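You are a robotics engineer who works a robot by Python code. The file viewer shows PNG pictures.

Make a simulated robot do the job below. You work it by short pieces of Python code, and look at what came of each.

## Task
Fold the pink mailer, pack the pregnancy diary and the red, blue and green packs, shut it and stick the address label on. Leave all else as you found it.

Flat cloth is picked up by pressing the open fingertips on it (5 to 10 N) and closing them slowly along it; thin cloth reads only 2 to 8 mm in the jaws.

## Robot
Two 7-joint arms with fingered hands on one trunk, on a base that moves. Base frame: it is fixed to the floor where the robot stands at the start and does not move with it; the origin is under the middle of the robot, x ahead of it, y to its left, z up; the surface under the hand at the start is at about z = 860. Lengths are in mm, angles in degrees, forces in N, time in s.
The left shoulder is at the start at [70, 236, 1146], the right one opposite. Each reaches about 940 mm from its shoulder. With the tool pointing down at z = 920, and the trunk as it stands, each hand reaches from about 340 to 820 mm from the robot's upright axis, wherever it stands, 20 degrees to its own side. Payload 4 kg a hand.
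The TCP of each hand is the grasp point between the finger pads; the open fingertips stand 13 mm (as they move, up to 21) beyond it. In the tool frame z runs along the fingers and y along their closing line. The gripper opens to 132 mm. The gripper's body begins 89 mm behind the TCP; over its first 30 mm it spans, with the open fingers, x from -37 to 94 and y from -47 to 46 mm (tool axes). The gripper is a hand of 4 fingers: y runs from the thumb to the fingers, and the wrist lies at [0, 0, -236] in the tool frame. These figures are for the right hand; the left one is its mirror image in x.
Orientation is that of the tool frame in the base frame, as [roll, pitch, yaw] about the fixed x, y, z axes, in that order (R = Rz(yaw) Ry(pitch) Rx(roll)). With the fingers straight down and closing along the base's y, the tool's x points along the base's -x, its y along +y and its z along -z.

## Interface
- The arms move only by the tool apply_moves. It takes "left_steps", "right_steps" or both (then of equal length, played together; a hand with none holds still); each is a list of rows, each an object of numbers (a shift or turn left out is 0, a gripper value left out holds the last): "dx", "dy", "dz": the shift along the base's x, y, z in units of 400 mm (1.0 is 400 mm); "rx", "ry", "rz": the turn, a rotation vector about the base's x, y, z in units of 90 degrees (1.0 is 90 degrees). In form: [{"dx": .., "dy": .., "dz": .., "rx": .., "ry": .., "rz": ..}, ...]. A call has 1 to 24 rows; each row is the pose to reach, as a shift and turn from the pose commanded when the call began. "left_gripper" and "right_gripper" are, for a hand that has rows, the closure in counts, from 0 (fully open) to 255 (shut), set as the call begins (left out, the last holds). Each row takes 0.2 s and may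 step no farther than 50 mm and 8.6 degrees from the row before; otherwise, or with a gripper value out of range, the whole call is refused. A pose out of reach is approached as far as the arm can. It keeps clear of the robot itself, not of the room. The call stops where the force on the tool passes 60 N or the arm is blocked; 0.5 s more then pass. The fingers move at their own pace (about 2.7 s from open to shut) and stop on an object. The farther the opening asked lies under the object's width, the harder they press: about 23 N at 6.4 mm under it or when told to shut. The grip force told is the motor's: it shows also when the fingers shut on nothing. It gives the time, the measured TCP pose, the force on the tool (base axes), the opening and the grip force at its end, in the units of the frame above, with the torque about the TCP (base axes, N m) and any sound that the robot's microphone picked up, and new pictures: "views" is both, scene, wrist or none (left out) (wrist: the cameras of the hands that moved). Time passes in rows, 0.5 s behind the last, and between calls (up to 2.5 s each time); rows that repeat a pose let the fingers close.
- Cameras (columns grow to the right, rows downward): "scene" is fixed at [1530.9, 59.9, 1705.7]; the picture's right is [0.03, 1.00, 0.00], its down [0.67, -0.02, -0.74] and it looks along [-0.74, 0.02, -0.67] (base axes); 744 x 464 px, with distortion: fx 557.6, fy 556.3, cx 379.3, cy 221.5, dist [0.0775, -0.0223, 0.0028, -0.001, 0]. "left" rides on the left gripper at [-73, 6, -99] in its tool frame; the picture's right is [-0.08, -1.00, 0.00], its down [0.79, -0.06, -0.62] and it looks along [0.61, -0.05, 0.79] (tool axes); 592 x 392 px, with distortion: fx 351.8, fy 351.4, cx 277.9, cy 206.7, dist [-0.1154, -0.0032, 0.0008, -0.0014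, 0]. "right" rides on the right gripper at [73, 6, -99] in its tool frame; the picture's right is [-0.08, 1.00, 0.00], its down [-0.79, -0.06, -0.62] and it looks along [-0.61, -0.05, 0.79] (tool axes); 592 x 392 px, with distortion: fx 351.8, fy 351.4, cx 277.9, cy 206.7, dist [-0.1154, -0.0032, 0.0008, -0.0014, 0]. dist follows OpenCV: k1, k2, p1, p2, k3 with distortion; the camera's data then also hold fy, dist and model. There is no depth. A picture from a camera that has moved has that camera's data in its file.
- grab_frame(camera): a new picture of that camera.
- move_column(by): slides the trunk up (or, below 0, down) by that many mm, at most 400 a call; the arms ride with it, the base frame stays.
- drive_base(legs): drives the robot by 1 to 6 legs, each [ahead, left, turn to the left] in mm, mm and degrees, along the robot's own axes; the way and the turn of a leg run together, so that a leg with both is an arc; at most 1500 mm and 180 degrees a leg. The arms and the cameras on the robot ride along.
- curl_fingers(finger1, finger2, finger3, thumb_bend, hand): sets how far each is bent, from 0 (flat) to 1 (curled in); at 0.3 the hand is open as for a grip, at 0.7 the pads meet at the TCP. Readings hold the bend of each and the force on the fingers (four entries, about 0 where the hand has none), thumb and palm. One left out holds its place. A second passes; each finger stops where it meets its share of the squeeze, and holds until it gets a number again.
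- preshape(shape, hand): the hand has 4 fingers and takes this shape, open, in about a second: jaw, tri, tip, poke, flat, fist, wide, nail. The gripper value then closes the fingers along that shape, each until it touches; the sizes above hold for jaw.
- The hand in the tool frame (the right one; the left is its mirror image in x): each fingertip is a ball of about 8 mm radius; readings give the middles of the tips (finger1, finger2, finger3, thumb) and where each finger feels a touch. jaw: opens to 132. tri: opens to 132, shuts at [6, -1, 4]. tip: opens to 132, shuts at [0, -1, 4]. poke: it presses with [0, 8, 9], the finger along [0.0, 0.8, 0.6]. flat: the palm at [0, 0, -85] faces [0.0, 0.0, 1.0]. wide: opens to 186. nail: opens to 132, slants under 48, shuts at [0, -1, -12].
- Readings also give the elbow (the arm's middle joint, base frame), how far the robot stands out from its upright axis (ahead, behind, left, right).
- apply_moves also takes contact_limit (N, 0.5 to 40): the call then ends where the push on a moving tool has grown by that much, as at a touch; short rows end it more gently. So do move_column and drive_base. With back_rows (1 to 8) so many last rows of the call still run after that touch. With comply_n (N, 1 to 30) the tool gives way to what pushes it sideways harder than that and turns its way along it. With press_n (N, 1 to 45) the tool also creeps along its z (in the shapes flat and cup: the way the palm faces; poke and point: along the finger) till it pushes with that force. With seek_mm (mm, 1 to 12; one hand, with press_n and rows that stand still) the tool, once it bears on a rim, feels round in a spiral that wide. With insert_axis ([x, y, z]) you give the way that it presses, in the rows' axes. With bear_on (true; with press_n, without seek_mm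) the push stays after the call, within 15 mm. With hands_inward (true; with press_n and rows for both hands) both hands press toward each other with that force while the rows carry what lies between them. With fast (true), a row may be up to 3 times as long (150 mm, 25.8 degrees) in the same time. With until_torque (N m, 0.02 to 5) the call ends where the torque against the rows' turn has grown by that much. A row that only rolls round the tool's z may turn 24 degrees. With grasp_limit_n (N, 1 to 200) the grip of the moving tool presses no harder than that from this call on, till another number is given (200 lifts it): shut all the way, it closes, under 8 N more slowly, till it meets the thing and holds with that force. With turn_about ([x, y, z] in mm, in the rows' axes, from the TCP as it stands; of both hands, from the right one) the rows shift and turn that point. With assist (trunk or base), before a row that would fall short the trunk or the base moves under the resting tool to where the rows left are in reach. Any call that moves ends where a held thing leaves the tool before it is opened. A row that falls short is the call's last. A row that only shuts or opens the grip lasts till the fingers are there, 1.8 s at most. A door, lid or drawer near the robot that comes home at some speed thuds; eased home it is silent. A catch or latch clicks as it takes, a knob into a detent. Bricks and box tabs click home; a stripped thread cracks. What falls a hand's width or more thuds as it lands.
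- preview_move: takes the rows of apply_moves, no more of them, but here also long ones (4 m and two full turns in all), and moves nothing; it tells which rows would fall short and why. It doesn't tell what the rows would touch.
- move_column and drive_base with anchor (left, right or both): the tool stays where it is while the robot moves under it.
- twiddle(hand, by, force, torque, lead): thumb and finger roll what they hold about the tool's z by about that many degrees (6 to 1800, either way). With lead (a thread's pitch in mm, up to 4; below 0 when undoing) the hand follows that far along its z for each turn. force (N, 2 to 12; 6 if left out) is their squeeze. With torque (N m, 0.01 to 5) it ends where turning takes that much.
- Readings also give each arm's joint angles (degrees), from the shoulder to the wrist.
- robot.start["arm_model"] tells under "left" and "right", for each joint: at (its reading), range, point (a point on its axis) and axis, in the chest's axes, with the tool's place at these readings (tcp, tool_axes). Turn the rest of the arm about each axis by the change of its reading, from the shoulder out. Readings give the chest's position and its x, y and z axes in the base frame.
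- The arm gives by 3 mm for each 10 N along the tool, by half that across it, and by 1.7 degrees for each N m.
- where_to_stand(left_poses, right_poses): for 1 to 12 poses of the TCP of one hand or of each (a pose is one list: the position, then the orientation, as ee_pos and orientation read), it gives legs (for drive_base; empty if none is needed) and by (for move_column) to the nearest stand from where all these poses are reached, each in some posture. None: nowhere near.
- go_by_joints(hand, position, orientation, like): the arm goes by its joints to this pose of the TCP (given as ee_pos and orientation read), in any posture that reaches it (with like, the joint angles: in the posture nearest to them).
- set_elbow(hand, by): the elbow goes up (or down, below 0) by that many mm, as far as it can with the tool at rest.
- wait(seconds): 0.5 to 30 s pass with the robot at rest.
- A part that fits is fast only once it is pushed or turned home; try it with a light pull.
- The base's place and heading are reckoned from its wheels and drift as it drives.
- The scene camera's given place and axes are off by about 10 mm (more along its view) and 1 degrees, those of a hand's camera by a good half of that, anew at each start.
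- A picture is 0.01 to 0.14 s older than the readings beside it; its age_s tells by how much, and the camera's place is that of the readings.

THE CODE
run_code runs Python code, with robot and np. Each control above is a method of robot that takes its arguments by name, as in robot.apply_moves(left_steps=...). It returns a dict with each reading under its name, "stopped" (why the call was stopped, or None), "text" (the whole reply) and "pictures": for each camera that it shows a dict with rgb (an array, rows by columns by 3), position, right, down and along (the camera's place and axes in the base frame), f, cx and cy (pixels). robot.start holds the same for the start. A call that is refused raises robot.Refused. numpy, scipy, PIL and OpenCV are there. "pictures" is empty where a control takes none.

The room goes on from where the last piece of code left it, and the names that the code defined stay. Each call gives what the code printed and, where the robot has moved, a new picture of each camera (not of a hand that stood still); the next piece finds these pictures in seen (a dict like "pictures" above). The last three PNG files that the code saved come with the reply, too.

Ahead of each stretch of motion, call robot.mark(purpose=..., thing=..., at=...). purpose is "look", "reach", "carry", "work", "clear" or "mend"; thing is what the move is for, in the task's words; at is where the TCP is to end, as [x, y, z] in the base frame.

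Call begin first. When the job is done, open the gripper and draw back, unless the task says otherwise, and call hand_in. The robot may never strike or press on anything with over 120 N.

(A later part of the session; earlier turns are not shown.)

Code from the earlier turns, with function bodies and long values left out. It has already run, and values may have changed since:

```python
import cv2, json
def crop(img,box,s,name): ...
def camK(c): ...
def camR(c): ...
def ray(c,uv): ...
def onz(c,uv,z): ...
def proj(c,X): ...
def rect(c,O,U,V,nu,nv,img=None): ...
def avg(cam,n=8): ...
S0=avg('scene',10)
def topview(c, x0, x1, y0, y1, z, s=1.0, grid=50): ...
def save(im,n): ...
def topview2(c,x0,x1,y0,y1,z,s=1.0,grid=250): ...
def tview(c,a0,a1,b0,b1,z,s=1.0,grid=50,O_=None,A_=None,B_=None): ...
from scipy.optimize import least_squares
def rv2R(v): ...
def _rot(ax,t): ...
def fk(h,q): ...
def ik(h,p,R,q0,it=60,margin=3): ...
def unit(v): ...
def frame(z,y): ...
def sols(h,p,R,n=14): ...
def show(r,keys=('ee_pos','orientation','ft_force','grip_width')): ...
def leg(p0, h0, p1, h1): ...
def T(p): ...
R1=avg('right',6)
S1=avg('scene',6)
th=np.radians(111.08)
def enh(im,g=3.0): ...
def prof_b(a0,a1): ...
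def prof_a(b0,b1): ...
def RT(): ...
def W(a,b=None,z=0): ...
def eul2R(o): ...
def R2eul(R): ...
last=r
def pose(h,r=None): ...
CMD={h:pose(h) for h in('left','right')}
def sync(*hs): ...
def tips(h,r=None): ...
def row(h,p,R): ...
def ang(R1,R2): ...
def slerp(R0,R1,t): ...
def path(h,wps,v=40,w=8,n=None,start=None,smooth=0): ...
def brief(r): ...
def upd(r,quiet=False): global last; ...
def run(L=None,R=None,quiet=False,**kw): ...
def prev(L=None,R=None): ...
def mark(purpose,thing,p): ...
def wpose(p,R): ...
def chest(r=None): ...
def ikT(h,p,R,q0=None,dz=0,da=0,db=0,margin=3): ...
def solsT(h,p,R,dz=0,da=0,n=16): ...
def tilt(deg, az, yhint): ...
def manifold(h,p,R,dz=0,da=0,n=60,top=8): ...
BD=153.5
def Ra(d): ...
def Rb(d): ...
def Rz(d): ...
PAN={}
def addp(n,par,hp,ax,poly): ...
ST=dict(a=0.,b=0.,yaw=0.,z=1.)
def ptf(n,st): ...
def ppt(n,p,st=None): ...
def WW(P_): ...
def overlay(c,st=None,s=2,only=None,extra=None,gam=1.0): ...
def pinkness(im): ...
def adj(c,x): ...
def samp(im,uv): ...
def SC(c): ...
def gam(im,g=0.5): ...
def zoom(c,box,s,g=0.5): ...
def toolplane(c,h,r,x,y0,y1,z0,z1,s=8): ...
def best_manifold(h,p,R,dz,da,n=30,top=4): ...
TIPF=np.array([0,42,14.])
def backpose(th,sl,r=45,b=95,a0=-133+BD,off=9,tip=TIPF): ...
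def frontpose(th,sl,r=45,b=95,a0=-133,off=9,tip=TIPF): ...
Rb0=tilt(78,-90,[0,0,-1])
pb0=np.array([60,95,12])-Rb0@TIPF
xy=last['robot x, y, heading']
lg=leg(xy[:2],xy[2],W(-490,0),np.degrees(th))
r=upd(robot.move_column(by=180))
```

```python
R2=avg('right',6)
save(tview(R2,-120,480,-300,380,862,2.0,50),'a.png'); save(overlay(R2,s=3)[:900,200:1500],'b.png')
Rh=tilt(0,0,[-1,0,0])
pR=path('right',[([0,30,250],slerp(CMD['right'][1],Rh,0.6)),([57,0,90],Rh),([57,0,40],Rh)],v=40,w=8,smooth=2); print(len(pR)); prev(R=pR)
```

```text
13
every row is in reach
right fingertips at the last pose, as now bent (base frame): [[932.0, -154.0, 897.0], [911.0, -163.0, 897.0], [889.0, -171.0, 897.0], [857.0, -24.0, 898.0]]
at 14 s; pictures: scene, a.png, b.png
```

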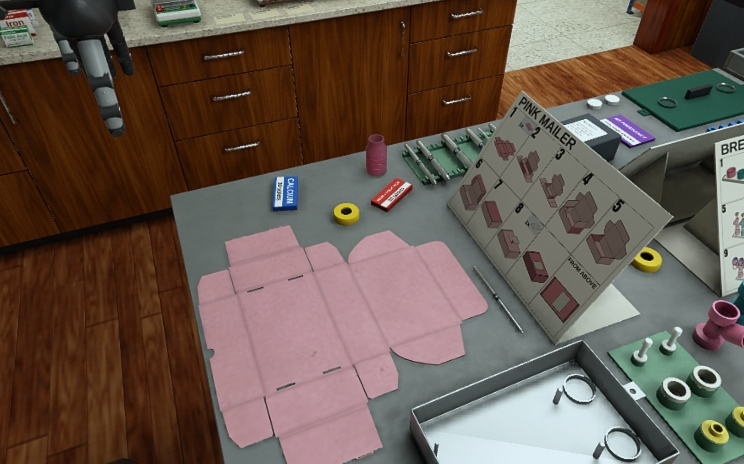

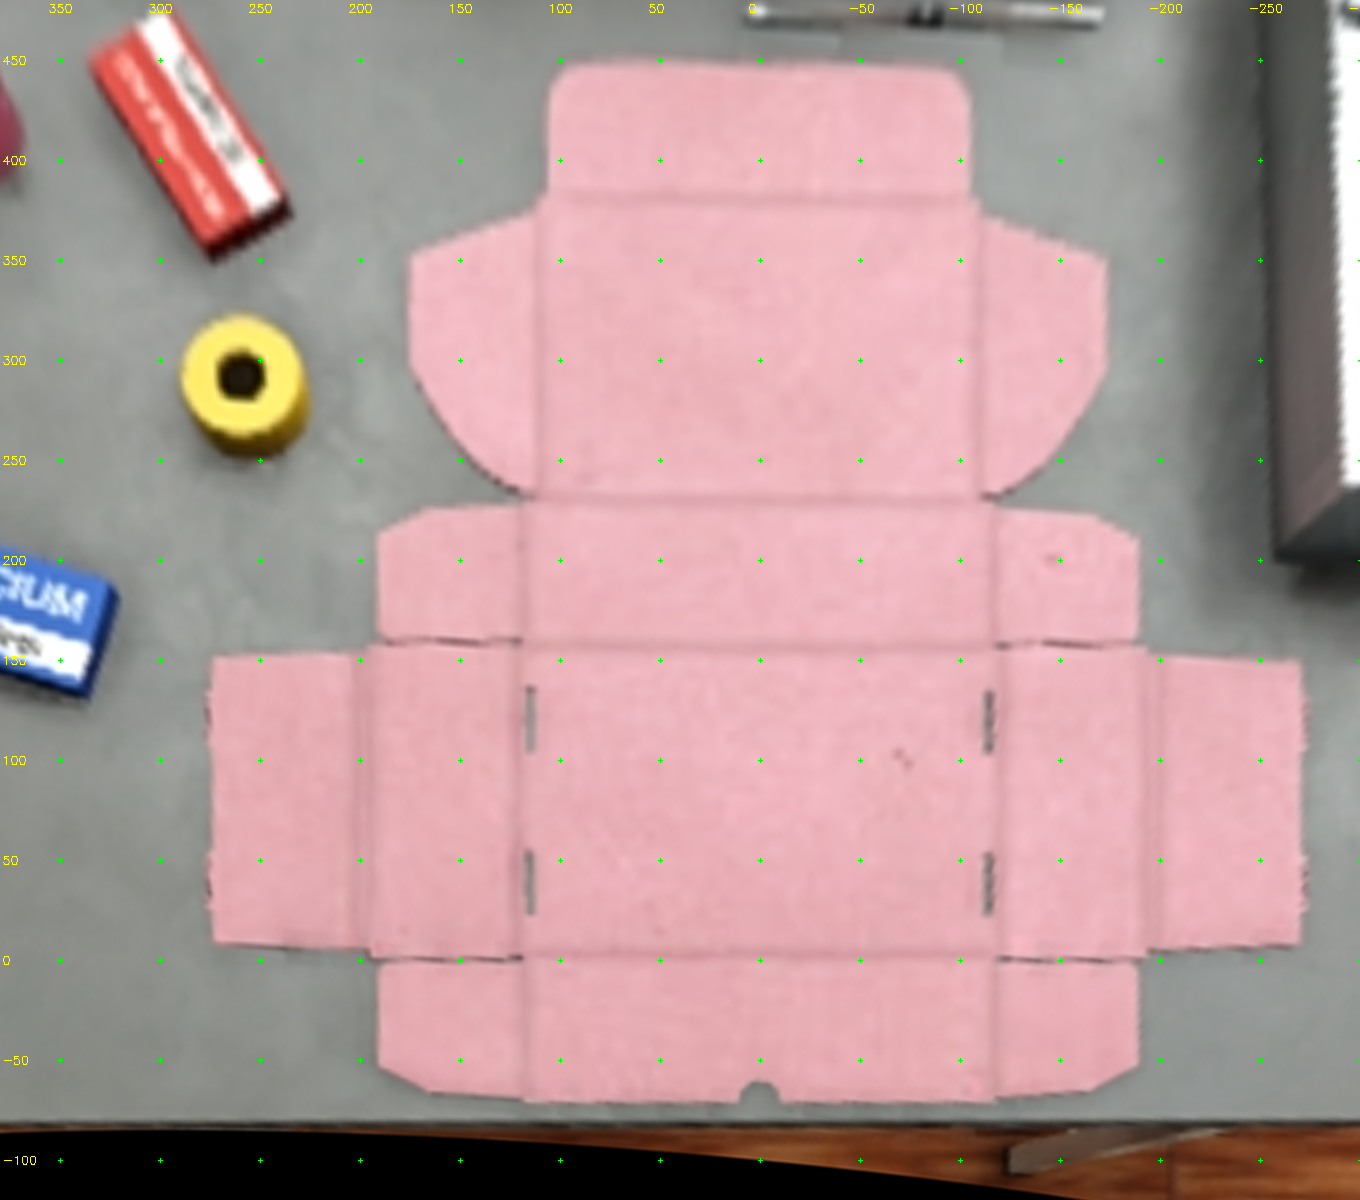

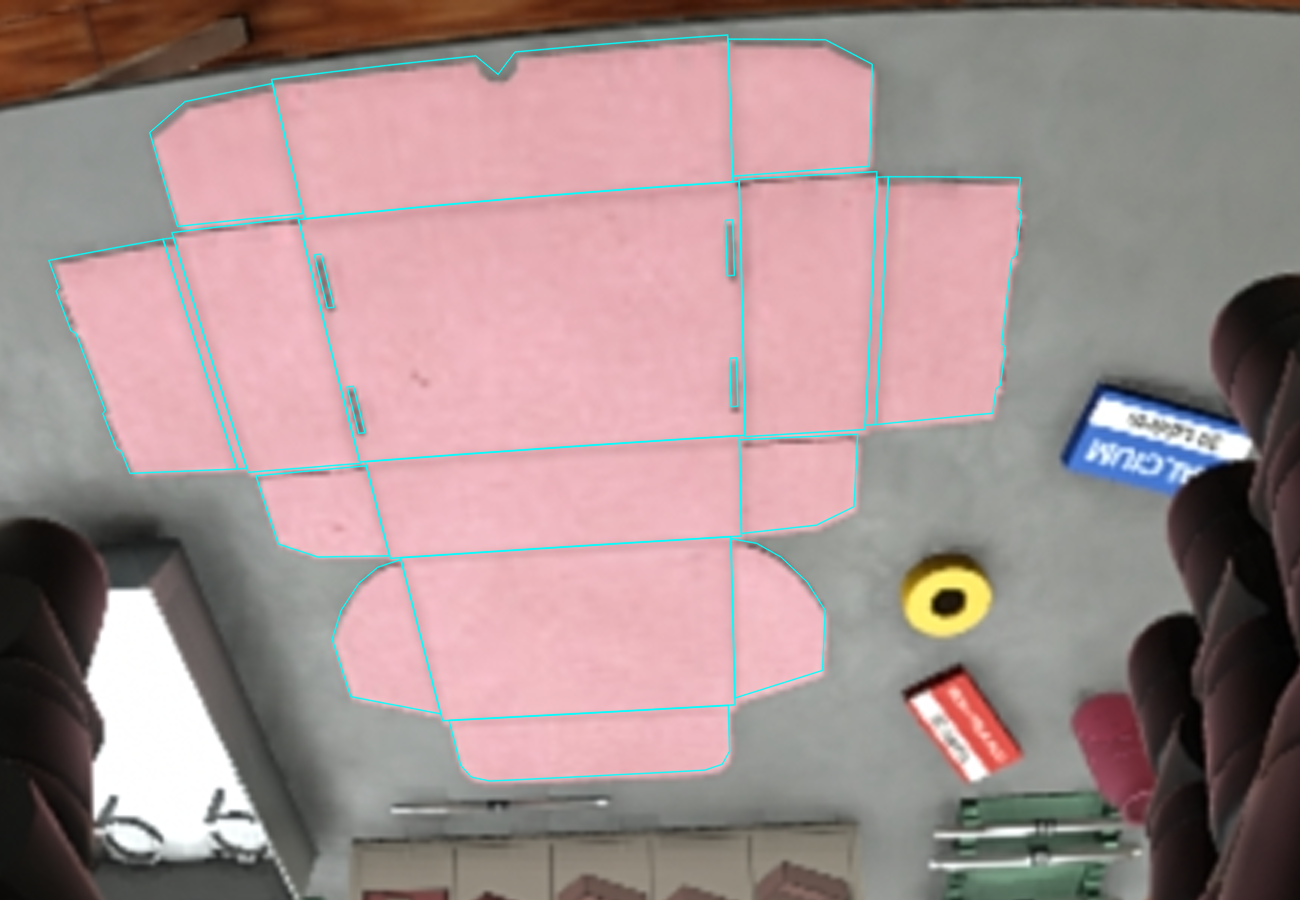

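```python
CAL=[('right',R1,dict(ST)),('right',R2,dict(ST))]
mark('reach','pink mailer',[58,0,22])
pR=path('right',[([0,30,250],slerp(CMD['right'][1],Rh,0.6)),([58,0,90],Rh),([58,0,36],Rh)],v=40,w=8,smooth=2)
r=run(R=pR,right_gripper=116)
R3=avg('right',4)
print(tips('right'))
r=run(R=path('right',[([58,0,14],Rh)],v=3),contact_limit=3)
print(tips('right')); print(r['text'])
save(overlay(R3,s=2),'a.png')
```

```text
t=17.0 stopped: None {"right joints allow a turn about the tool's z of": [200.0, -170.0]}
  L p [-159.8  455.2  382.6] z [-0.0, -0.0, -1.0] y [-0.0, 1.0, -0.0] F [0.1 0.4 1.2] w 131.8 g 0.1 ff [0.0, 0.0, 0.1, 0.1, 0.0, 0.1] q [17, 139, -8, 125, -70, 45, -148]
  R p [56.  -1.6 36.9] z [-0.0, -0.0, -1.0] y [-1.0, 0.0, 0.0] F [ 0.4  0.6 -0.3] w 71.0 g 0.1 ff [0.0, 0.0, 0.0, 0.0, 0.0, 0.0] q [99, 0, -128, 80, -54, 15, -8]
[[ 11.1 -24.   32.3]
 [ 12.1  -1.7  32.1]
 [ 12.5  22.5  32.6]
 [101.6  -2.3  32.2]]
t=19.3 stopped: stopped in row 8 (right hand): the force on the tool changed by as much as was asked; the commanded pose now lies on the row's line, as far along as the tool got {'right_touch': [[23.4, 46.1, 13.6], None, None, None], "right joints allow a turn about the tool's z of": [200.0, -170.0], 'stopped in row 8 (right hand)': "the force on the tool changed by as much as was asked; the commanded pose now lies on the row's line, as far along as the tool got"}
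  L p [-158.8  454.3  381.3] z [-0.0, -0.0, -1.0] y [-0.0, 1.0, -0.0] F [-0.4 -0.1 -0.2] w 131.8 g 0.0 ff [0.0, 0.0, 0.1, 0.0, 0.0, 0.0] q [17, 138, -8, 125, -70, 45, -148]
  R p [57.3  0.1 17.3] z [-0.0, 0.0, -1.0] y [-1.0, -0.0, 0.0] F [-0.   0.8  0.4] w 71.4 g 0.1 ff [0.4, 0.2, 0.1, 0.0, 0.1, 0.0] q [95, 1, -126, 77, -55, 13, -11]
[[ 12.5 -22.4  12.6]
 [ 13.4  -0.1  12.5]
 [ 13.8  24.1  13.1]
 [102.9  -0.5  12.6]]
t: 19.3
left_ee_pos: [535.4, -456.9, 1241.3]
left_orientation: [-179.9, -0.2, -68.9]
left_ft_force: [0.2, -0.3, -0.2]
left_moment: [0.03, -0.02, 0.0]
left_grip_width: 131.8
left_grip_force: 0.0
left_shape: jaw
left_bend: [0.3, 0.3, 0.3, 0.3]
left_finger forces: [0.0, 0.0, 0.1, 0.0, 0.0, 0.0]
left_fingertips: [[-22.8, 74.2, 5.0], [0.5, 74.4, 5.0], [23.1, 73.7, 4.1], [0.0, -76.1, 3.7]]
left_joint angles: [16.8, 138.3, -7.8, 124.9, -69.9, 44.6, -147.8]
left_elbow: [631.6, -747.7, 1579.6]
right_ee_pos: [881.5, -91.9, 877.3]
right_orientation: [179.8, 0.1, 21.1]
right_ft_force: [-0.7, -0.3, 0.4]
right_moment: [-0.02, -0.01, -0.01]
right_grip_width: 71.4
right_grip_force: 0.1
right_shape: jaw
right_bend: [0.48, 0.48, 0.48, 0.49]
right_finger forces: [0.4, 0.2, 0.1, 0.0, 0.1, 0.0]
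right_fingertips: [[22.5, 44.8, 4.8], [0.2, 43.9, 5.0], [-24.0, 43.5, 4.4], [0.6, -45.6, 4.5]]
right_touch: [[23.4, 46.1, 13.6], -, -, -]
right_joint angles: [95.1, 0.6, -126.1, 77.1, -55.4, 12.6, -11.2]
right_elbow: [1127.8, -133.7, 1340.6]
right joints allow a turn about the tool's z of: [200.0, -170.0]
trunk travel left (down, up): [-804.0, 136.0]
robot x, y, heading: [1078.0, -599.7, 111.1]
stands out: [621.0, 288.0, 552.0, 304.0]
chest position: [1073.6, -598.9, 1326.9]
chest axes: [[-0.3594, 0.9332, -0.0029], [-0.9332, -0.3594, -0.0017], [-0.0026, 0.0021, 1.0]]
stopped in row 8 (right hand): the force on the tool changed by as much as was asked; the commanded pose now lies on the row's line, as far along as the tool got
at 19 s; pictures: scene, right, a.png
```

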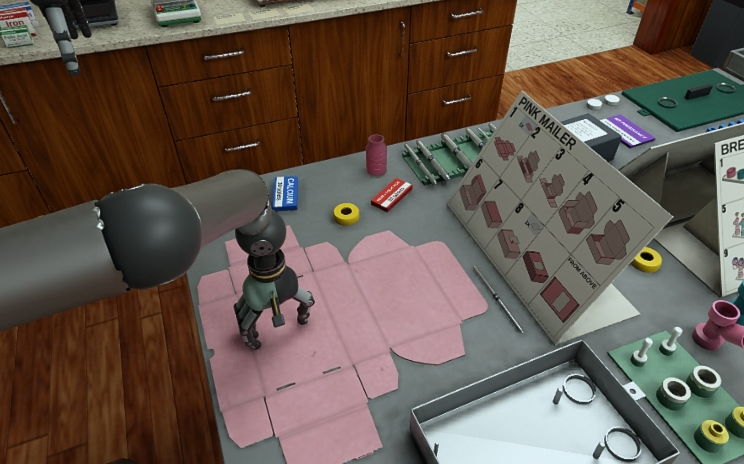

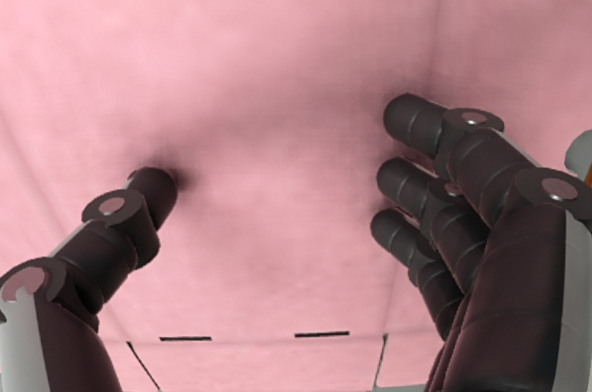

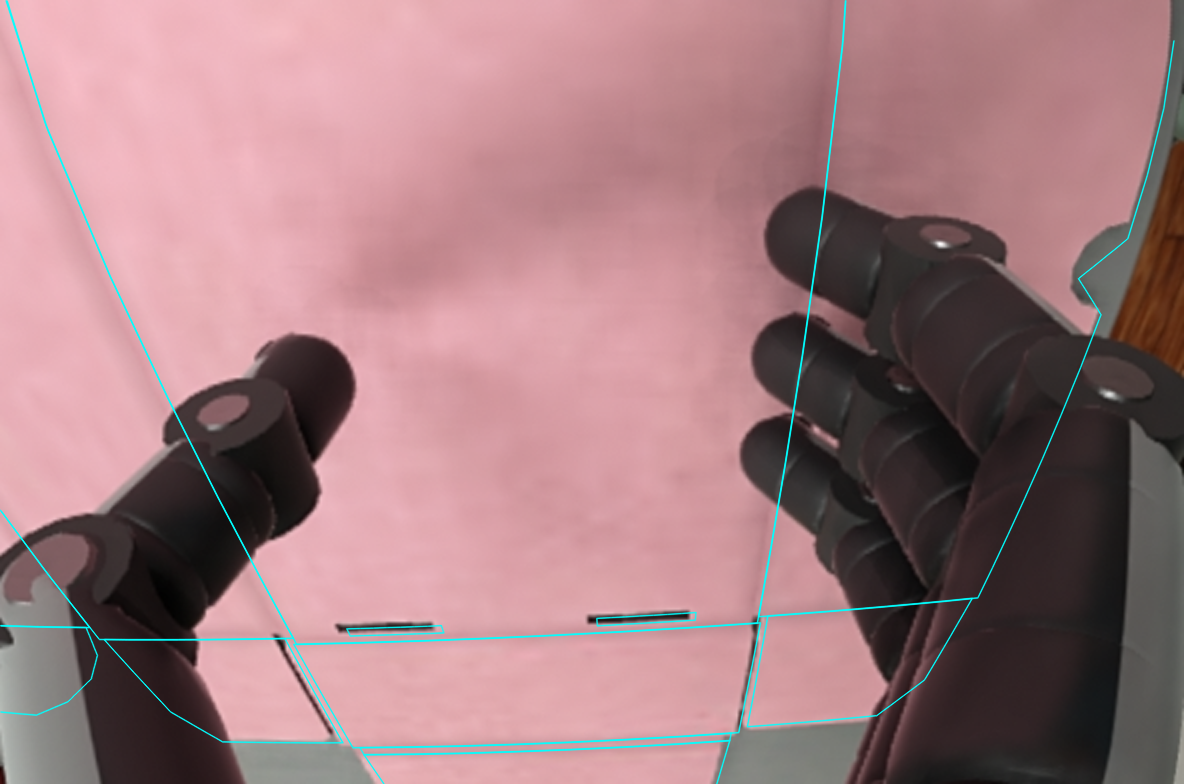

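```python
CAL.append(('right',R3,dict(ST)))
mark('work','pink mailer',[-73,0,16])
p0=CMD['right'][0].copy()
s=np.linspace(0,1,15)[1:]; s=0.5-0.5*np.cos(np.pi*s)
pR=[(p0,Rh)]*4+[(p0+[-130*u,0,0],Rh) for u in s]
r=run(R=pR,press_n=6,bear_on=True)
print(tips('right'),r['right_touch'],r['right_moment'])
ST['a']=-127
save(overlay(SC(robot.grab_frame(camera='scene')['pictures']['scene']),s=3)[500:,200:1500],'a.png')
```

```text
t=23.3 stopped: None {'right_still pressing with': 6, 'right_touch': [[25.0, 45.8, 14.0], [3.5, 46.0, 13.7], [-18.9, 46.9, 13.8], [-1.4, -51.9, 13.2]], "right joints allow a turn about the tool's z of": [170.0, -190.0]}
  L p [-158.8  454.3  381.8] z [-0.0, -0.0, -1.0] y [-0.0, 1.0, -0.0] F [0.7 0.3 0.4] w 131.8 g 0.0 ff [0.0, 0.0, 0.1, 0.0, 0.0, 0.1] q [17, 138, -8, 125, -70, 45, -148]
  R p [-74.2  -1.8  16.9] z [0.0, -0.0, -1.0] y [-1.0, 0.0, -0.0] F [2.7 0.3 5.6] w 72.3 g 0.0 ff [1.2, 2.3, 2.0, 0.0, 2.7, 0.0] q [95, 6, -122, 104, -58, -3, 6]
[[-119.   -24.2   11.9]
 [-118.1   -1.9   11.7]
 [-117.6   22.3   12.3]
 [ -28.5   -1.2   13. ]] [[25.0, 45.8, 14.0], [3.5, 46.0, 13.7], [-18.9, 46.9, 13.8], [-1.4, -51.9, 13.2]] [-0.03, 0.02, 0.02]
at 23 s; pictures: scene, right, a.png
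```

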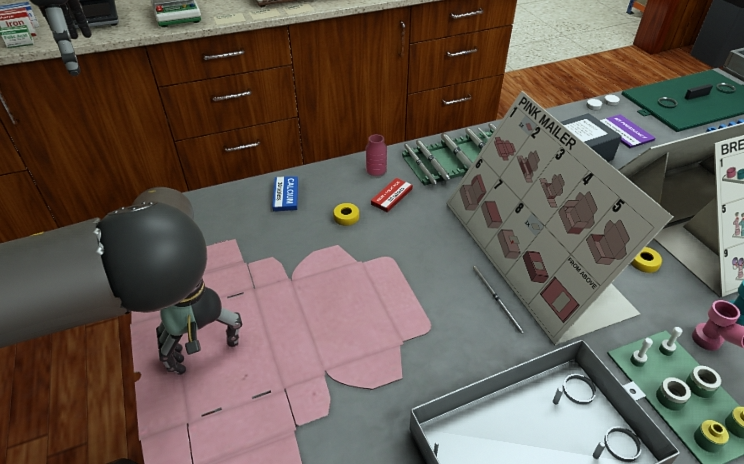

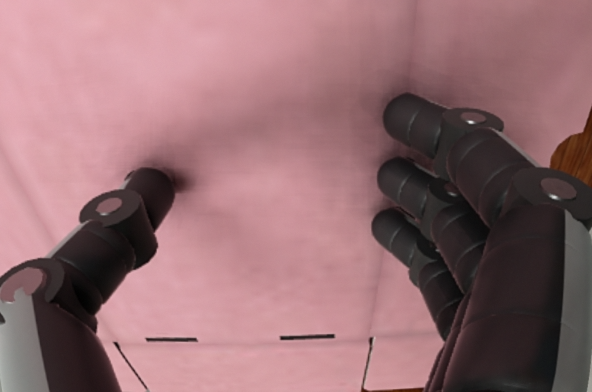

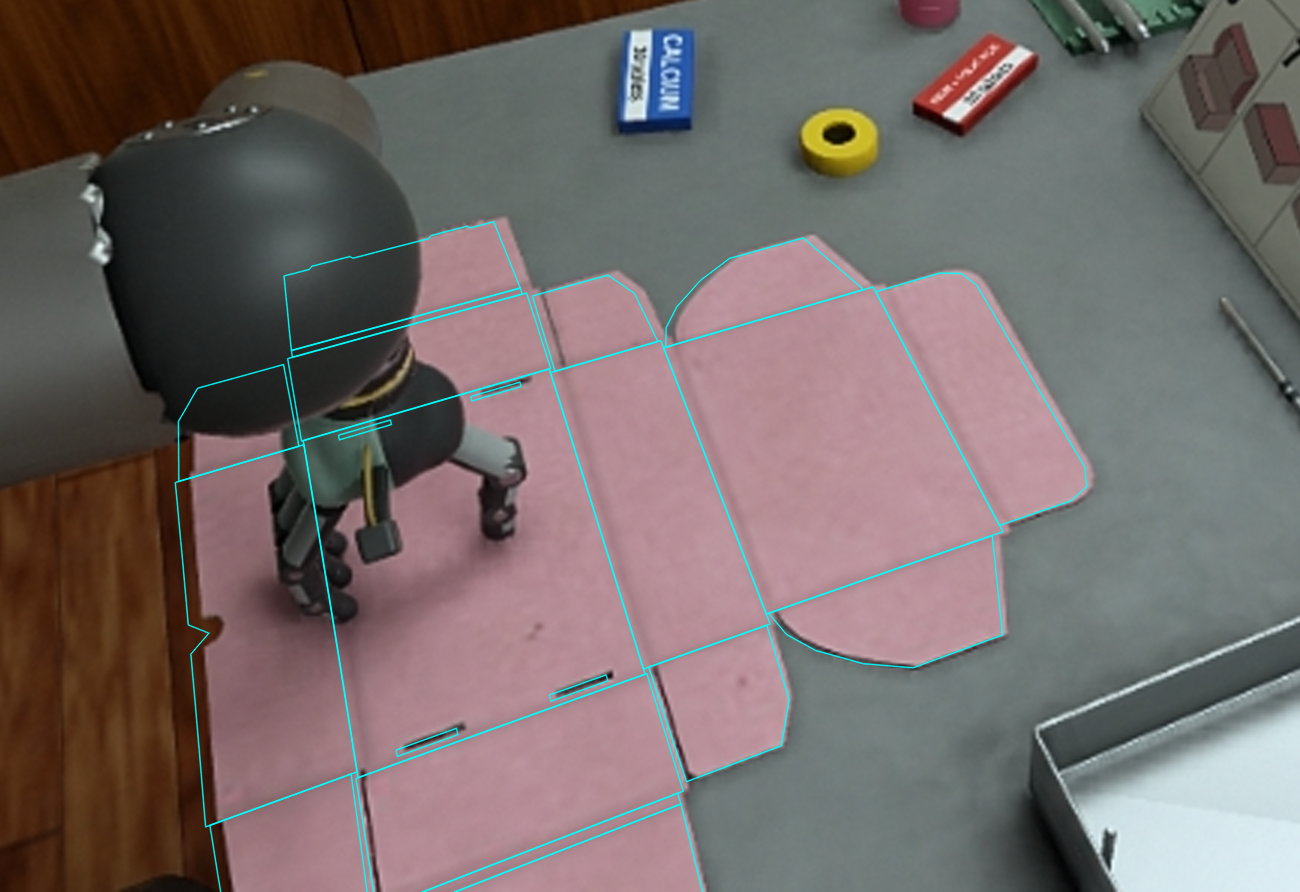

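```python
ST['a']=-122.5; ST['b']=0.5; ST['z']=2.5
Rb0=tilt(75,-90,[0,0,-1]); pL=np.array([70,330,120])-Rb0@TIPF
q,ep,er,pts=ikT('left',pL,Rb0,[57,40,-101,80,-4,50,-130]); print(q,ep,er,pts[3],pL)
mark('reach','pink mailer',pL)
r=upd(robot.preshape(shape='flat',hand='left')); print(r['left_fingertips'],r['left_bend'])
wp=wpose(pL,Rb0)
r=upd(robot.go_by_joints(hand='left',position=wp[:3],orientation=wp[3:],like=[float(v) for v in q])); sync('left')
print(tips('left'))
```

```text
[  79.3   60.7 -112.3   62.4  -17.2   82.3 -136.9] 0.0924885393868539 0.010951921065701621 [-228.   525.   419.3] [ 70.  332.7 164.2]
t=24.2 stopped: None {'right_still pressing with': 6, 'right_touch': [[25.2, 45.5, 14.0], [4.6, 45.6, 13.6], [-19.5, 46.1, 13.9], [-1.7, -52.3, 12.8]]}
  L p [-160.6  453.3  382.9] z [-0.0, -0.0, -1.0] y [-0.0, 1.0, -0.0] F [-0.3 -0.4  0.7] w 0.0 g 0.1 ff [0.0, 0.1, 0.0, 0.0, 0.0, 0.0] q [17, 138, -8, 125, -70, 45, -148]
  R p [-74.4  -1.8  16.9] z [0.0, -0.0, -1.0] y [-1.0, 0.0, -0.0] F [1.6 0.3 7.4] w 72.3 g 0.1 ff [1.1, 1.6, 3.8, 0.0, 2.2, 0.0] q [95, 6, -122, 104, -58, -3, 6]
[[-22.9, 16.3, 15.1], [0.1, 31.0, 15.9], [23.3, 16.4, 15.0], [0.7, 20.9, 1.3]] [0.61, 0.52, 0.61, 0.19]
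t=28.7 stopped: None {'right_still pressing with': 6, 'right_touch': [[26.2, 44.8, 14.6], [1.6, 45.2, 14.9], [-20.2, 45.5, 13.2], [-0.8, -51.3, 13.2]]}
  L p [ 69.9 334.8 164.4] z [-0.0, -0.97, -0.26] y [-0.0, 0.26, -0.97] F [ 0.3 -0.   0.2] w 0.0 g 0.1 ff [0.0, 0.0, 0.0, 0.1, 0.1, 0.0] q [80, 61, -112, 64, -20, 82, -138]
  R p [-73.1  -2.4  15.5] z [-0.0, -0.0, -1.0] y [-1.0, 0.0, 0.0] F [ 0.3 -1.3  6.1] w 71.3 g 0.1 ff [1.1, 1.8, 2.1, 0.0, 1.5, 0.0] q [95, 6, -121, 105, -59, -2, 7]
[[ 92.4 323.7 152.3]
 [ 69.6 327.4 127.8]
 [ 46.3 323.5 152.2]
 [ 69.5 340.9 142. ]]
at 29 s; pictures: scene, left
```

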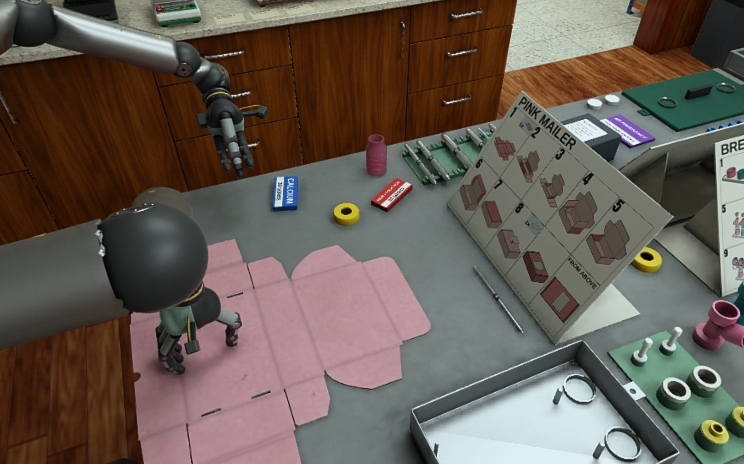

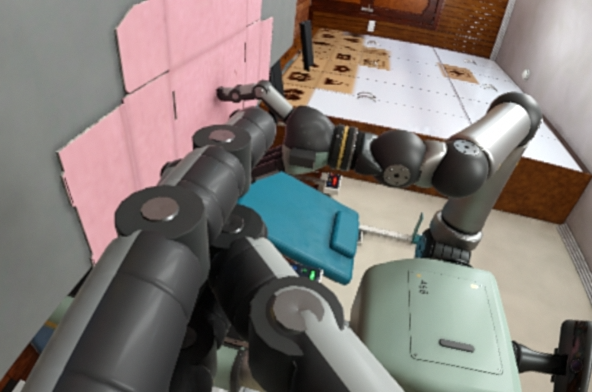

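```python
sync('right'); pH,RH=CMD['right']; RH=Rh; piv=np.array([-80,0,2.])
def lever(deg,p=None):
    Rr=Rb(-deg); return piv+Rr@((pH if p is None else p)-piv),Rr@RH
print(lever(25))
pR=[lever(0)]*2+[lever(d) for d in np.linspace(0,25,9)[1:]]+[lever(25)]
prev(R=pR)
mark('work','pink mailer',lever(25)[0])
r=run(R=pR,press_n=6,bear_on=True,right_gripper=134)
print(tips('right'),r['right_moment'])
```

```text
(array([-79.5,  -2.4,  17.1]), array([[ 0. , -0.9,  0.4],
       [-1. ,  0. ,  0. ],
       [ 0. , -0.4, -0.9]]))
every row is in reach
right fingertips at the last pose, as now bent (base frame): [[968.0, -246.0, 854.0], [946.0, -255.0, 854.0], [925.0, -263.0, 854.0], [917.0, -180.0, 894.0]]
t=30.1 stopped: stopped in row 5 (right hand): the held thing left the tool; the commanded pose is now the measured one {'right_touch': [[26.8, 42.1, 13.9], [2.8, 41.2, 13.8], [-18.3, 40.8, 14.6], [6.7, -49.4, 14.2]], "right joints allow a turn about the tool's z of": [170.0, -190.0], 'stopped in row 5 (right hand)': 'the held thing left the tool; the commanded pose is now the measured one'}
  L p [ 71.9 332.  162.6] z [-0.0, -0.97, -0.26] y [-0.0, 0.26, -0.97] F [ 0.1 -0.1  0.1] w 0.0 g 0.0 ff [0.0, 0.0, 0.1, 0.1, 0.0, 0.0] q [80, 61, -112, 64, -19, 82, -138]
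  R p [-75.7  -1.   16.9] z [0.05, 0.01, -1.0] y [-1.0, -0.0, -0.05] F [ 1.4 -0.9  5.1] w 65.4 g 0.0 ff [1.2, 3.0, 0.9, 0.1, 0.4, 0.0] q [95, 6, -122, 107, -59, -7, 9]
[[-114.4  -23.8    9.8]
 [-114.1   -1.6    9.8]
 [-115.7   22.5    9.3]
 [ -32.1   -1.1   15.6]] [-0.12, -0.07, 0.01]
at 30 s; pictures: scene, right
```

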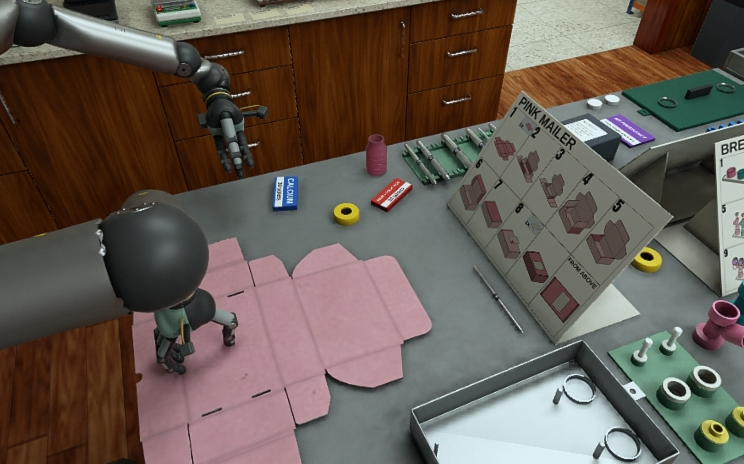

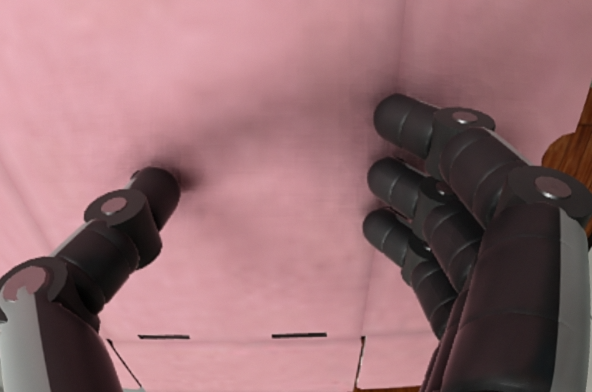

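```python
p3=CMD['right'][0]; pH=piv+Rb(3)@(p3-piv)
pR=[lever(d) for d in np.linspace(3,25,9)[1:]]+[lever(25)]
r=run(R=pR,press_n=8,bear_on=True)
print(tips('right'),r['right_moment'])
```

```text
t=32.5 stopped: None {'right_still pressing with': 8, 'right_touch': [[28.8, 39.1, 14.1], [1.7, 40.1, 14.4], [-25.2, 39.6, 14.2], [-1.2, -44.6, 14.0]], "right joints allow a turn about the tool's z of": [140.0, -150.0]}
  L p [ 70.3 331.9 163.9] z [-0.0, -0.97, -0.26] y [-0.0, 0.26, -0.97] F [-0.6 -0.4  0.4] w 0.0 g 0.0 ff [0.0, 0.0, 0.1, 0.0, 0.0, 0.0] q [80, 61, -112, 63, -19, 82, -138]
  R p [-86.2   0.5  16.9] z [0.42, 0.01, -0.91] y [-0.91, -0.01, -0.42] F [-6.5 -0.1  5.9] w 61.9 g 0.0 ff [4.6, 2.1, 4.1, 0.0, 2.3, 0.0] q [94, -4, -126, 118, -68, -34, 32]
[[-119.4  -22.5   -3.9]
 [-119.4   -0.1   -4.7]
 [-120.1   23.2   -4.7]
 [ -47.3    0.7   30. ]] [-0.17, -0.13, -0.08]
at 33 s; pictures: scene, right
```

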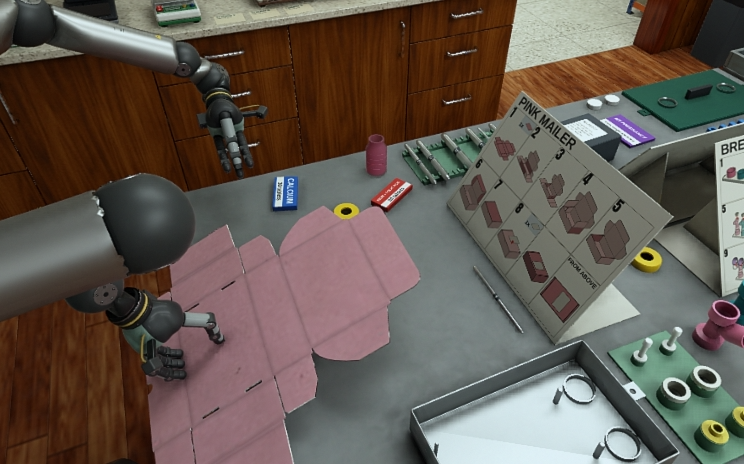

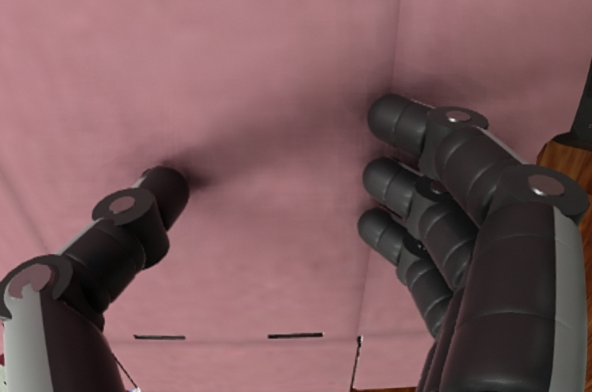

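```python
def grab(cam,n=3):
    c=avg(cam,n); return SC(c) if cam=='scene' else HC(cam,c)
HX={'left':np.zeros(6),'right':np.zeros(6)}
def HC(cam,c):
    x=HX[cam]; Rc=camR(c); return adj(c,np.r_[Rc.T@x[:3],Rc.T@x[3:]])
def edge_pts(names,step=8):
    out=[]
    for n in names:
        P_=PAN[n][3]
        for i in range(len(P_)):
            p,q=P_[i],P_[(i+1)%len(P_)]; L_=np.linalg.norm(q-p)
            if L_<6: continue
            k=max(1,int(L_/step))
            for t in (np.arange(k)+0.5)/k: out.append((n,p+(q-p)*t,(q-p)/L_))
    return out
def _world(E,st):
    tf={n:ptf(n,st) for n in set(e[0] for e in E)}
    return np.array([tf[n][0]@p+tf[n][1] for n,p,d in E]),np.array([tf[n][0]@d for n,p,d in E])
def visible(c,X,E,st):
    cp=T(c['position']); vis=np.ones(len(X),bool)
    for n in PAN:
        if n[0]=='s' and n[1] in'12': continue
        R_,t=ptf(n,st); o=R_.T@(cp-t); Xl=(X-t)@R_
        den=o[2]-Xl[:,2]; den[np.abs(den)<1e-6]=1e-6; u=o[2]/den; H_=o+(Xl-o)*u[:,None]
        cand=(u>0)&(u<1)&(np.abs(Xl[:,2])>1.0); poly=PAN[n][3][:,:2].astype(np.float32)
        for i in np.where(cand)[0]:
            if cv2.pointPolygonTest(poly,(float(H_[i,0]),float(H_[i,1])),True)>0.5: vis[i]=False
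    return vis
def fit(cams,keys,st=None,names=None,rng_=(10,6,3,2),verbose=True,prior=0.02):
    st=dict(st or ST); st0=dict(st); E=edge_pts(names or list(PAN))
    prep=[]
    for c in cams:
        f=c['rgb'].astype(np.float32); pk=cv2.GaussianBlur(pinkness(c['rgb']),(0,0),0.8); g=cv2.GaussianBlur(np.log(f.sum(2)/3+15),(0,0),0.8)
        prep.append((pk,g,(pk>0.12)&(f[...,2]>f[...,1]*0.93)&(f.sum(2)>120)))
    for rg in rng_:
        X,D=_world(E,st); obs=[]
        for c,(pk,g,pm) in zip(cams,prep):
            uv=proj(c,WW(X)); uv2=proj(c,WW(X+D)); tv=uv2-uv; tv/=np.linalg.norm(tv,axis=1)[:,None]+1e-9; nv=np.c_[-tv[:,1],tv[:,0]]
            h_,w_=g.shape; ok=(uv[:,0]>3)&(uv[:,0]<w_-4)&(uv[:,1]>3)&(uv[:,1]<h_-4)&visible(c,X,E,st)
            s=np.arange(-rg,rg+.01,0.25); idx=np.where(ok)[0]
            if not len(idx): continue
            def S(im,o): return np.mean([samp(im,(uv[idx,None]+nv[idx,None]*(s[None,:,None]+o)+tv[idx,None]*k).reshape(-1,2)).reshape(len(idx),-1) for k in(-2,0,2)],0)
            sc=np.abs(S(pk,1)-S(pk,-1))*1.0+np.abs(S(g,1)-S(g,-1))*0.15+np.clip((S(g,1.5)+S(g,-1.5))/2-S(g,0),0,0.15)*1.5
            pf=pm.astype(np.float32); sc*=np.maximum(S(pf,2.5),S(pf,-2.5)); sc*=np.minimum(S(g,3),S(g,-3))>np.log(55)
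            sc*=np.exp(-0.5*(s/rg)**2)[None]
            j=sc.argmax(1); w=sc.max(1); good=w>0.02
            obs.append((c,idx[good],uv[idx[good]]+nv[idx[good]]*s[j[good]][:,None],nv[idx[good]],np.sqrt(np.clip(w[good]/0.1,0,1))))
        def res(x):
            s2=dict(st); s2.update(zip(keys,x)); X,_=_world(E,s2)
            return np.concatenate([w*np.sum((proj(c,WW(X[i]))-u)*n_,1) for c,i,u,n_,w in obs]+[(x-np.array([st0.get(k,0.) for k in keys]))*prior])
        sol=least_squares(res,[st.get(k,0.) for k in keys],loss='cauchy',f_scale=max(0.5,rg/5),max_nfev=15); st.update(zip(keys,[float(v) for v in sol.x]))
    if verbose: print({k:round(st[k],1) for k in keys},'n',len(sol.fun),'med',np.round(np.median(np.abs(sol.fun)),2))
    return st
Sx=grab('scene'); Lx=grab('left')
st=dict(ST,a=-119,z=-15.7,pitch=-25,back=-5,lid=-2)
st=fit([Sx],['back','lid','a','b'],st,rng_=(16,10,6))
st=fit([Sx],['a','b','yaw','pitch','back','lid','tuck','outR','front'],st)
save(overlay(Sx,st,s=3)[500:,200:1500],'a.png'); save(overlay(Lx,st,s=2),'b.png')
```

```text
{'back': -3.3, 'lid': -1.5, 'a': -119.1, 'b': 0.9} n 812 med 0.68
{'a': -118.4, 'b': 3.2, 'yaw': -1.2, 'pitch': -25.6, 'back': -3.2, 'lid': -1.0, 'tuck': -3.4, 'outR': -1.9, 'front': -3.7} n 803 med 0.3
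at 33 s; pictures: a.png, b.png
```

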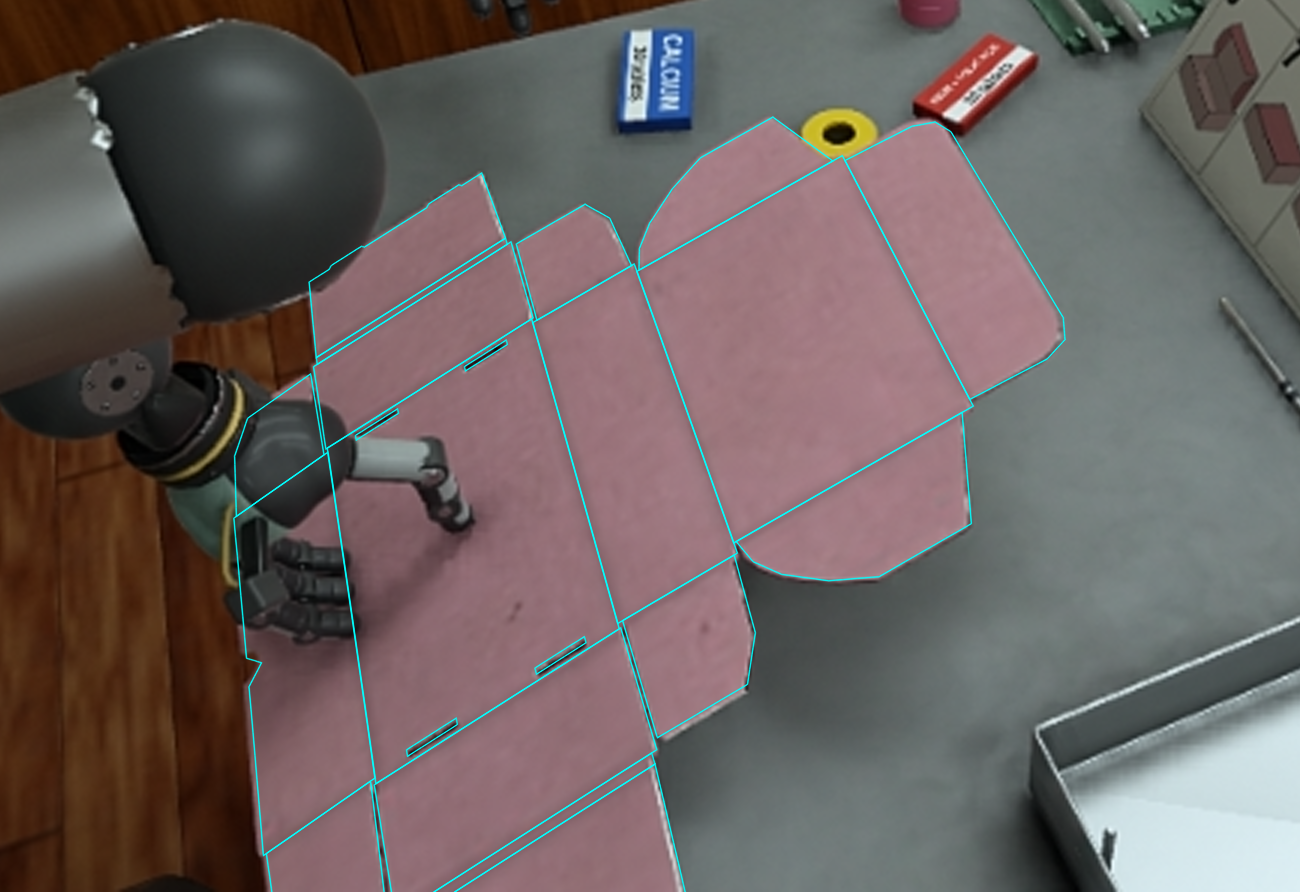

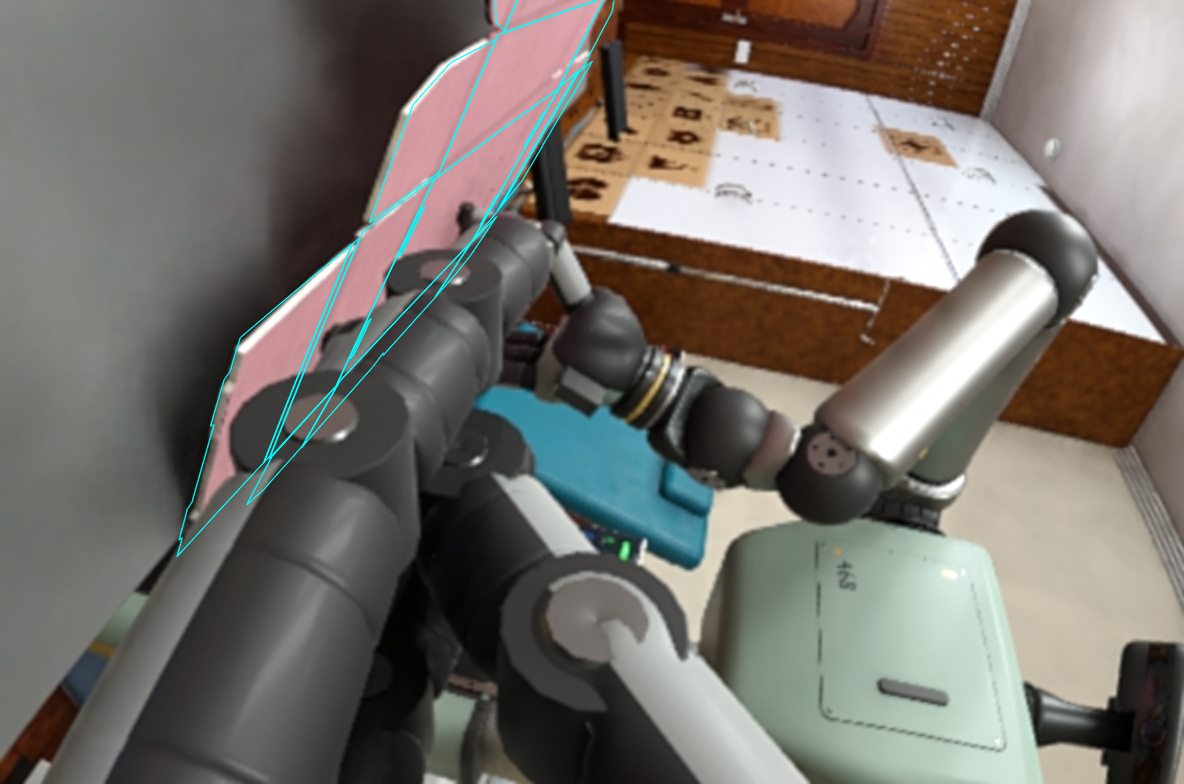

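```python
ST=st
TH=np.array([0,-35,4.])
def lidpose(c,th,r,roll,b=98,gap=0,s=0,inc=10,tip=TH):
    t=np.radians(th); er=np.array([np.cos(t),0,np.sin(t)]); nin=np.array([-np.sin(t),0,np.cos(t)])
    u=np.radians(roll); er2=np.array([np.cos(u),0,np.sin(u)]); n2=np.array([-np.sin(u),0,np.cos(u)])
    z=-np.array([0,1.,0])-er2*np.tan(np.radians(s))-n2*np.tan(np.radians(inc))
    R=frame(z,n2); p=np.array([c[0],b,c[1]])+er*r-nin*(10.5+gap)
    return p-R@tip,R
c0=ppt('base',[BD,100,0])[[0,2]]; print(c0)
c1=np.array([c0[0]*0+ -80+np.hypot(c0[0]+80,c0[1]-2.5),2.5]); print(c1)
q=[57,40,-101,80,-4,50,40]
for nm,ps in (('entry',lidpose(c0,22.3,110,33,b=225,gap=10,s=-12)),('in',lidpose(c0,22.3,110,33,b=100,gap=5,s=-12)),('70',lidpose(c1,70,115,62,s=0)),('100',lidpose(c1,100,100,90,s=12)),('120',lidpose(c1,120,95,105,s=20))):
    q,ep,er,pts=ikT('left',*ps,q); print(nm,ps[0],q.round(),round(ep,1),round(er,1),pts[3].round(),pts[5].round())
pe=lidpose(c0,22.3,110,33,b=225,gap=10,s=-12); pi_=lidpose(c0,22.3,110,33,b=100,gap=5,s=-12)
def rollpath(h,p1,R1,total,n,lift=0):
    # roll by 'total' degrees about the tool's z while moving to (p1,R1)
    p0,R0=CMD[h]; R1u=R1@Rz(-total); out=[]
    for k in range(1,n+1):
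        u=k/n; out.append((p0+(np.array(p1)-p0)*u+np.array([0,0,lift*np.sin(np.pi*u)]),slerp(R0,R1u,u)@Rz(total*u)))
    return out
for tot in(147,-147,213,-213): print(tot,ang(CMD['left'][1],pe[1]@Rz(-tot)))
```

```text
[22.  50.7]
[32.8  2.5]
entry [112.8 223.  103.2] [ 50.  53. -89.  66.  17.  63.  35.] 0.0 0.0 [-240.  496.  314.] [ 50. 451. 110.]
in [110.9  98.  107.8] [ 54.  48. -94.  77.  15.  46.  32.] 0.0 0.0 [-214.  473.  309.] [ 48. 326. 115.]
70 [ 51.   95.9 123.5] [  63.   54. -107.   89.   17.   45.    2.] 0.0 0.0 [-219.  500.  352.] [ 15. 329. 143.]
100 [ -9.4  96.  102.4] [  72.   60. -121.  102.   16.   34.  -34.] 0.0 0.0 [-235.  522.  384.] [-50. 324. 151.]
120 [-39.4  96.3  80.3] [  73.   62. -126.  110.   17.   23.  -54.] 0.1 0.0 [-247.  531.  390.] [-97. 316. 147.]
147 66.0588156912
-147 20.34324604524062
213 20.34324604524062
-213 66.05881569119998
at 33 s; pictures: none, as the robot has not moved
```

```python
mark('reach','pink mailer',pi_[0])
r=upd(robot.preshape(shape='jaw',hand='left'),True)
pL=rollpath('left',pe[0],pe[1],-155,20,lift=15); prev(L=pL)
r=run(L=pL,left_gripper=158)
print(tips('left'),r['left_fingertips'])
Lx=grab('left'); Sx=grab('scene')
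save(overlay(Lx,ST,s=2,extra=tips('left')),'a.png'); save(overlay(Sx,ST,s=3,extra=tips('left'))[300:,200:1500],'b.png')
```

```text
every row is in reach
left fingertips at the last pose, as now bent (base frame): [[696.0, -160.0, 1009.0], [684.0, -144.0, 1021.0], [673.0, -128.0, 1034.0], [639.0, -87.0, 906.0]]
t=37.9 stopped: None {'right_still pressing with': 8, 'right_touch': [[20.8, 41.3, 14.0], [2.2, 41.2, 14.0], [-25.1, 40.9, 14.1], [0.3, -46.4, 14.2]], "left joints allow a turn about the tool's z of": [260.0, -210.0]}
  L p [113.9 220.1 103.7] z [0.26, -0.97, -0.03] y [-0.51, -0.16, 0.85] F [0.8 0.9 0. ] w 50.6 g 0.1 ff [0.1, 0.1, 0.0, 0.0, 0.0, 0.0] q [37, 43, -41, 54, -64, 55, -24]
  R p [-84.9  -1.   16.3] z [0.42, 0.0, -0.91] y [-0.91, -0.0, -0.42] F [-3.4 -0.2  8.4] w 63.6 g 0.0 ff [2.8, 0.6, 4.7, 0.0, 2.6, 0.0] q [94, -4, -126, 118, -68, -34, 32]
[[ 80.3 205.4 118.8]
 [ 98.1 209.1 131.6]
 [117.8 214.9 143.7]
 [132.5 221.4  74.4]] [[-22.6, 32.2, 5.1], [-0.4, 33.4, 5.7], [23.4, 32.7, 4.9], [0.0, -34.4, 4.4]]
at 38 s; pictures: scene, left, a.png, b.png
```

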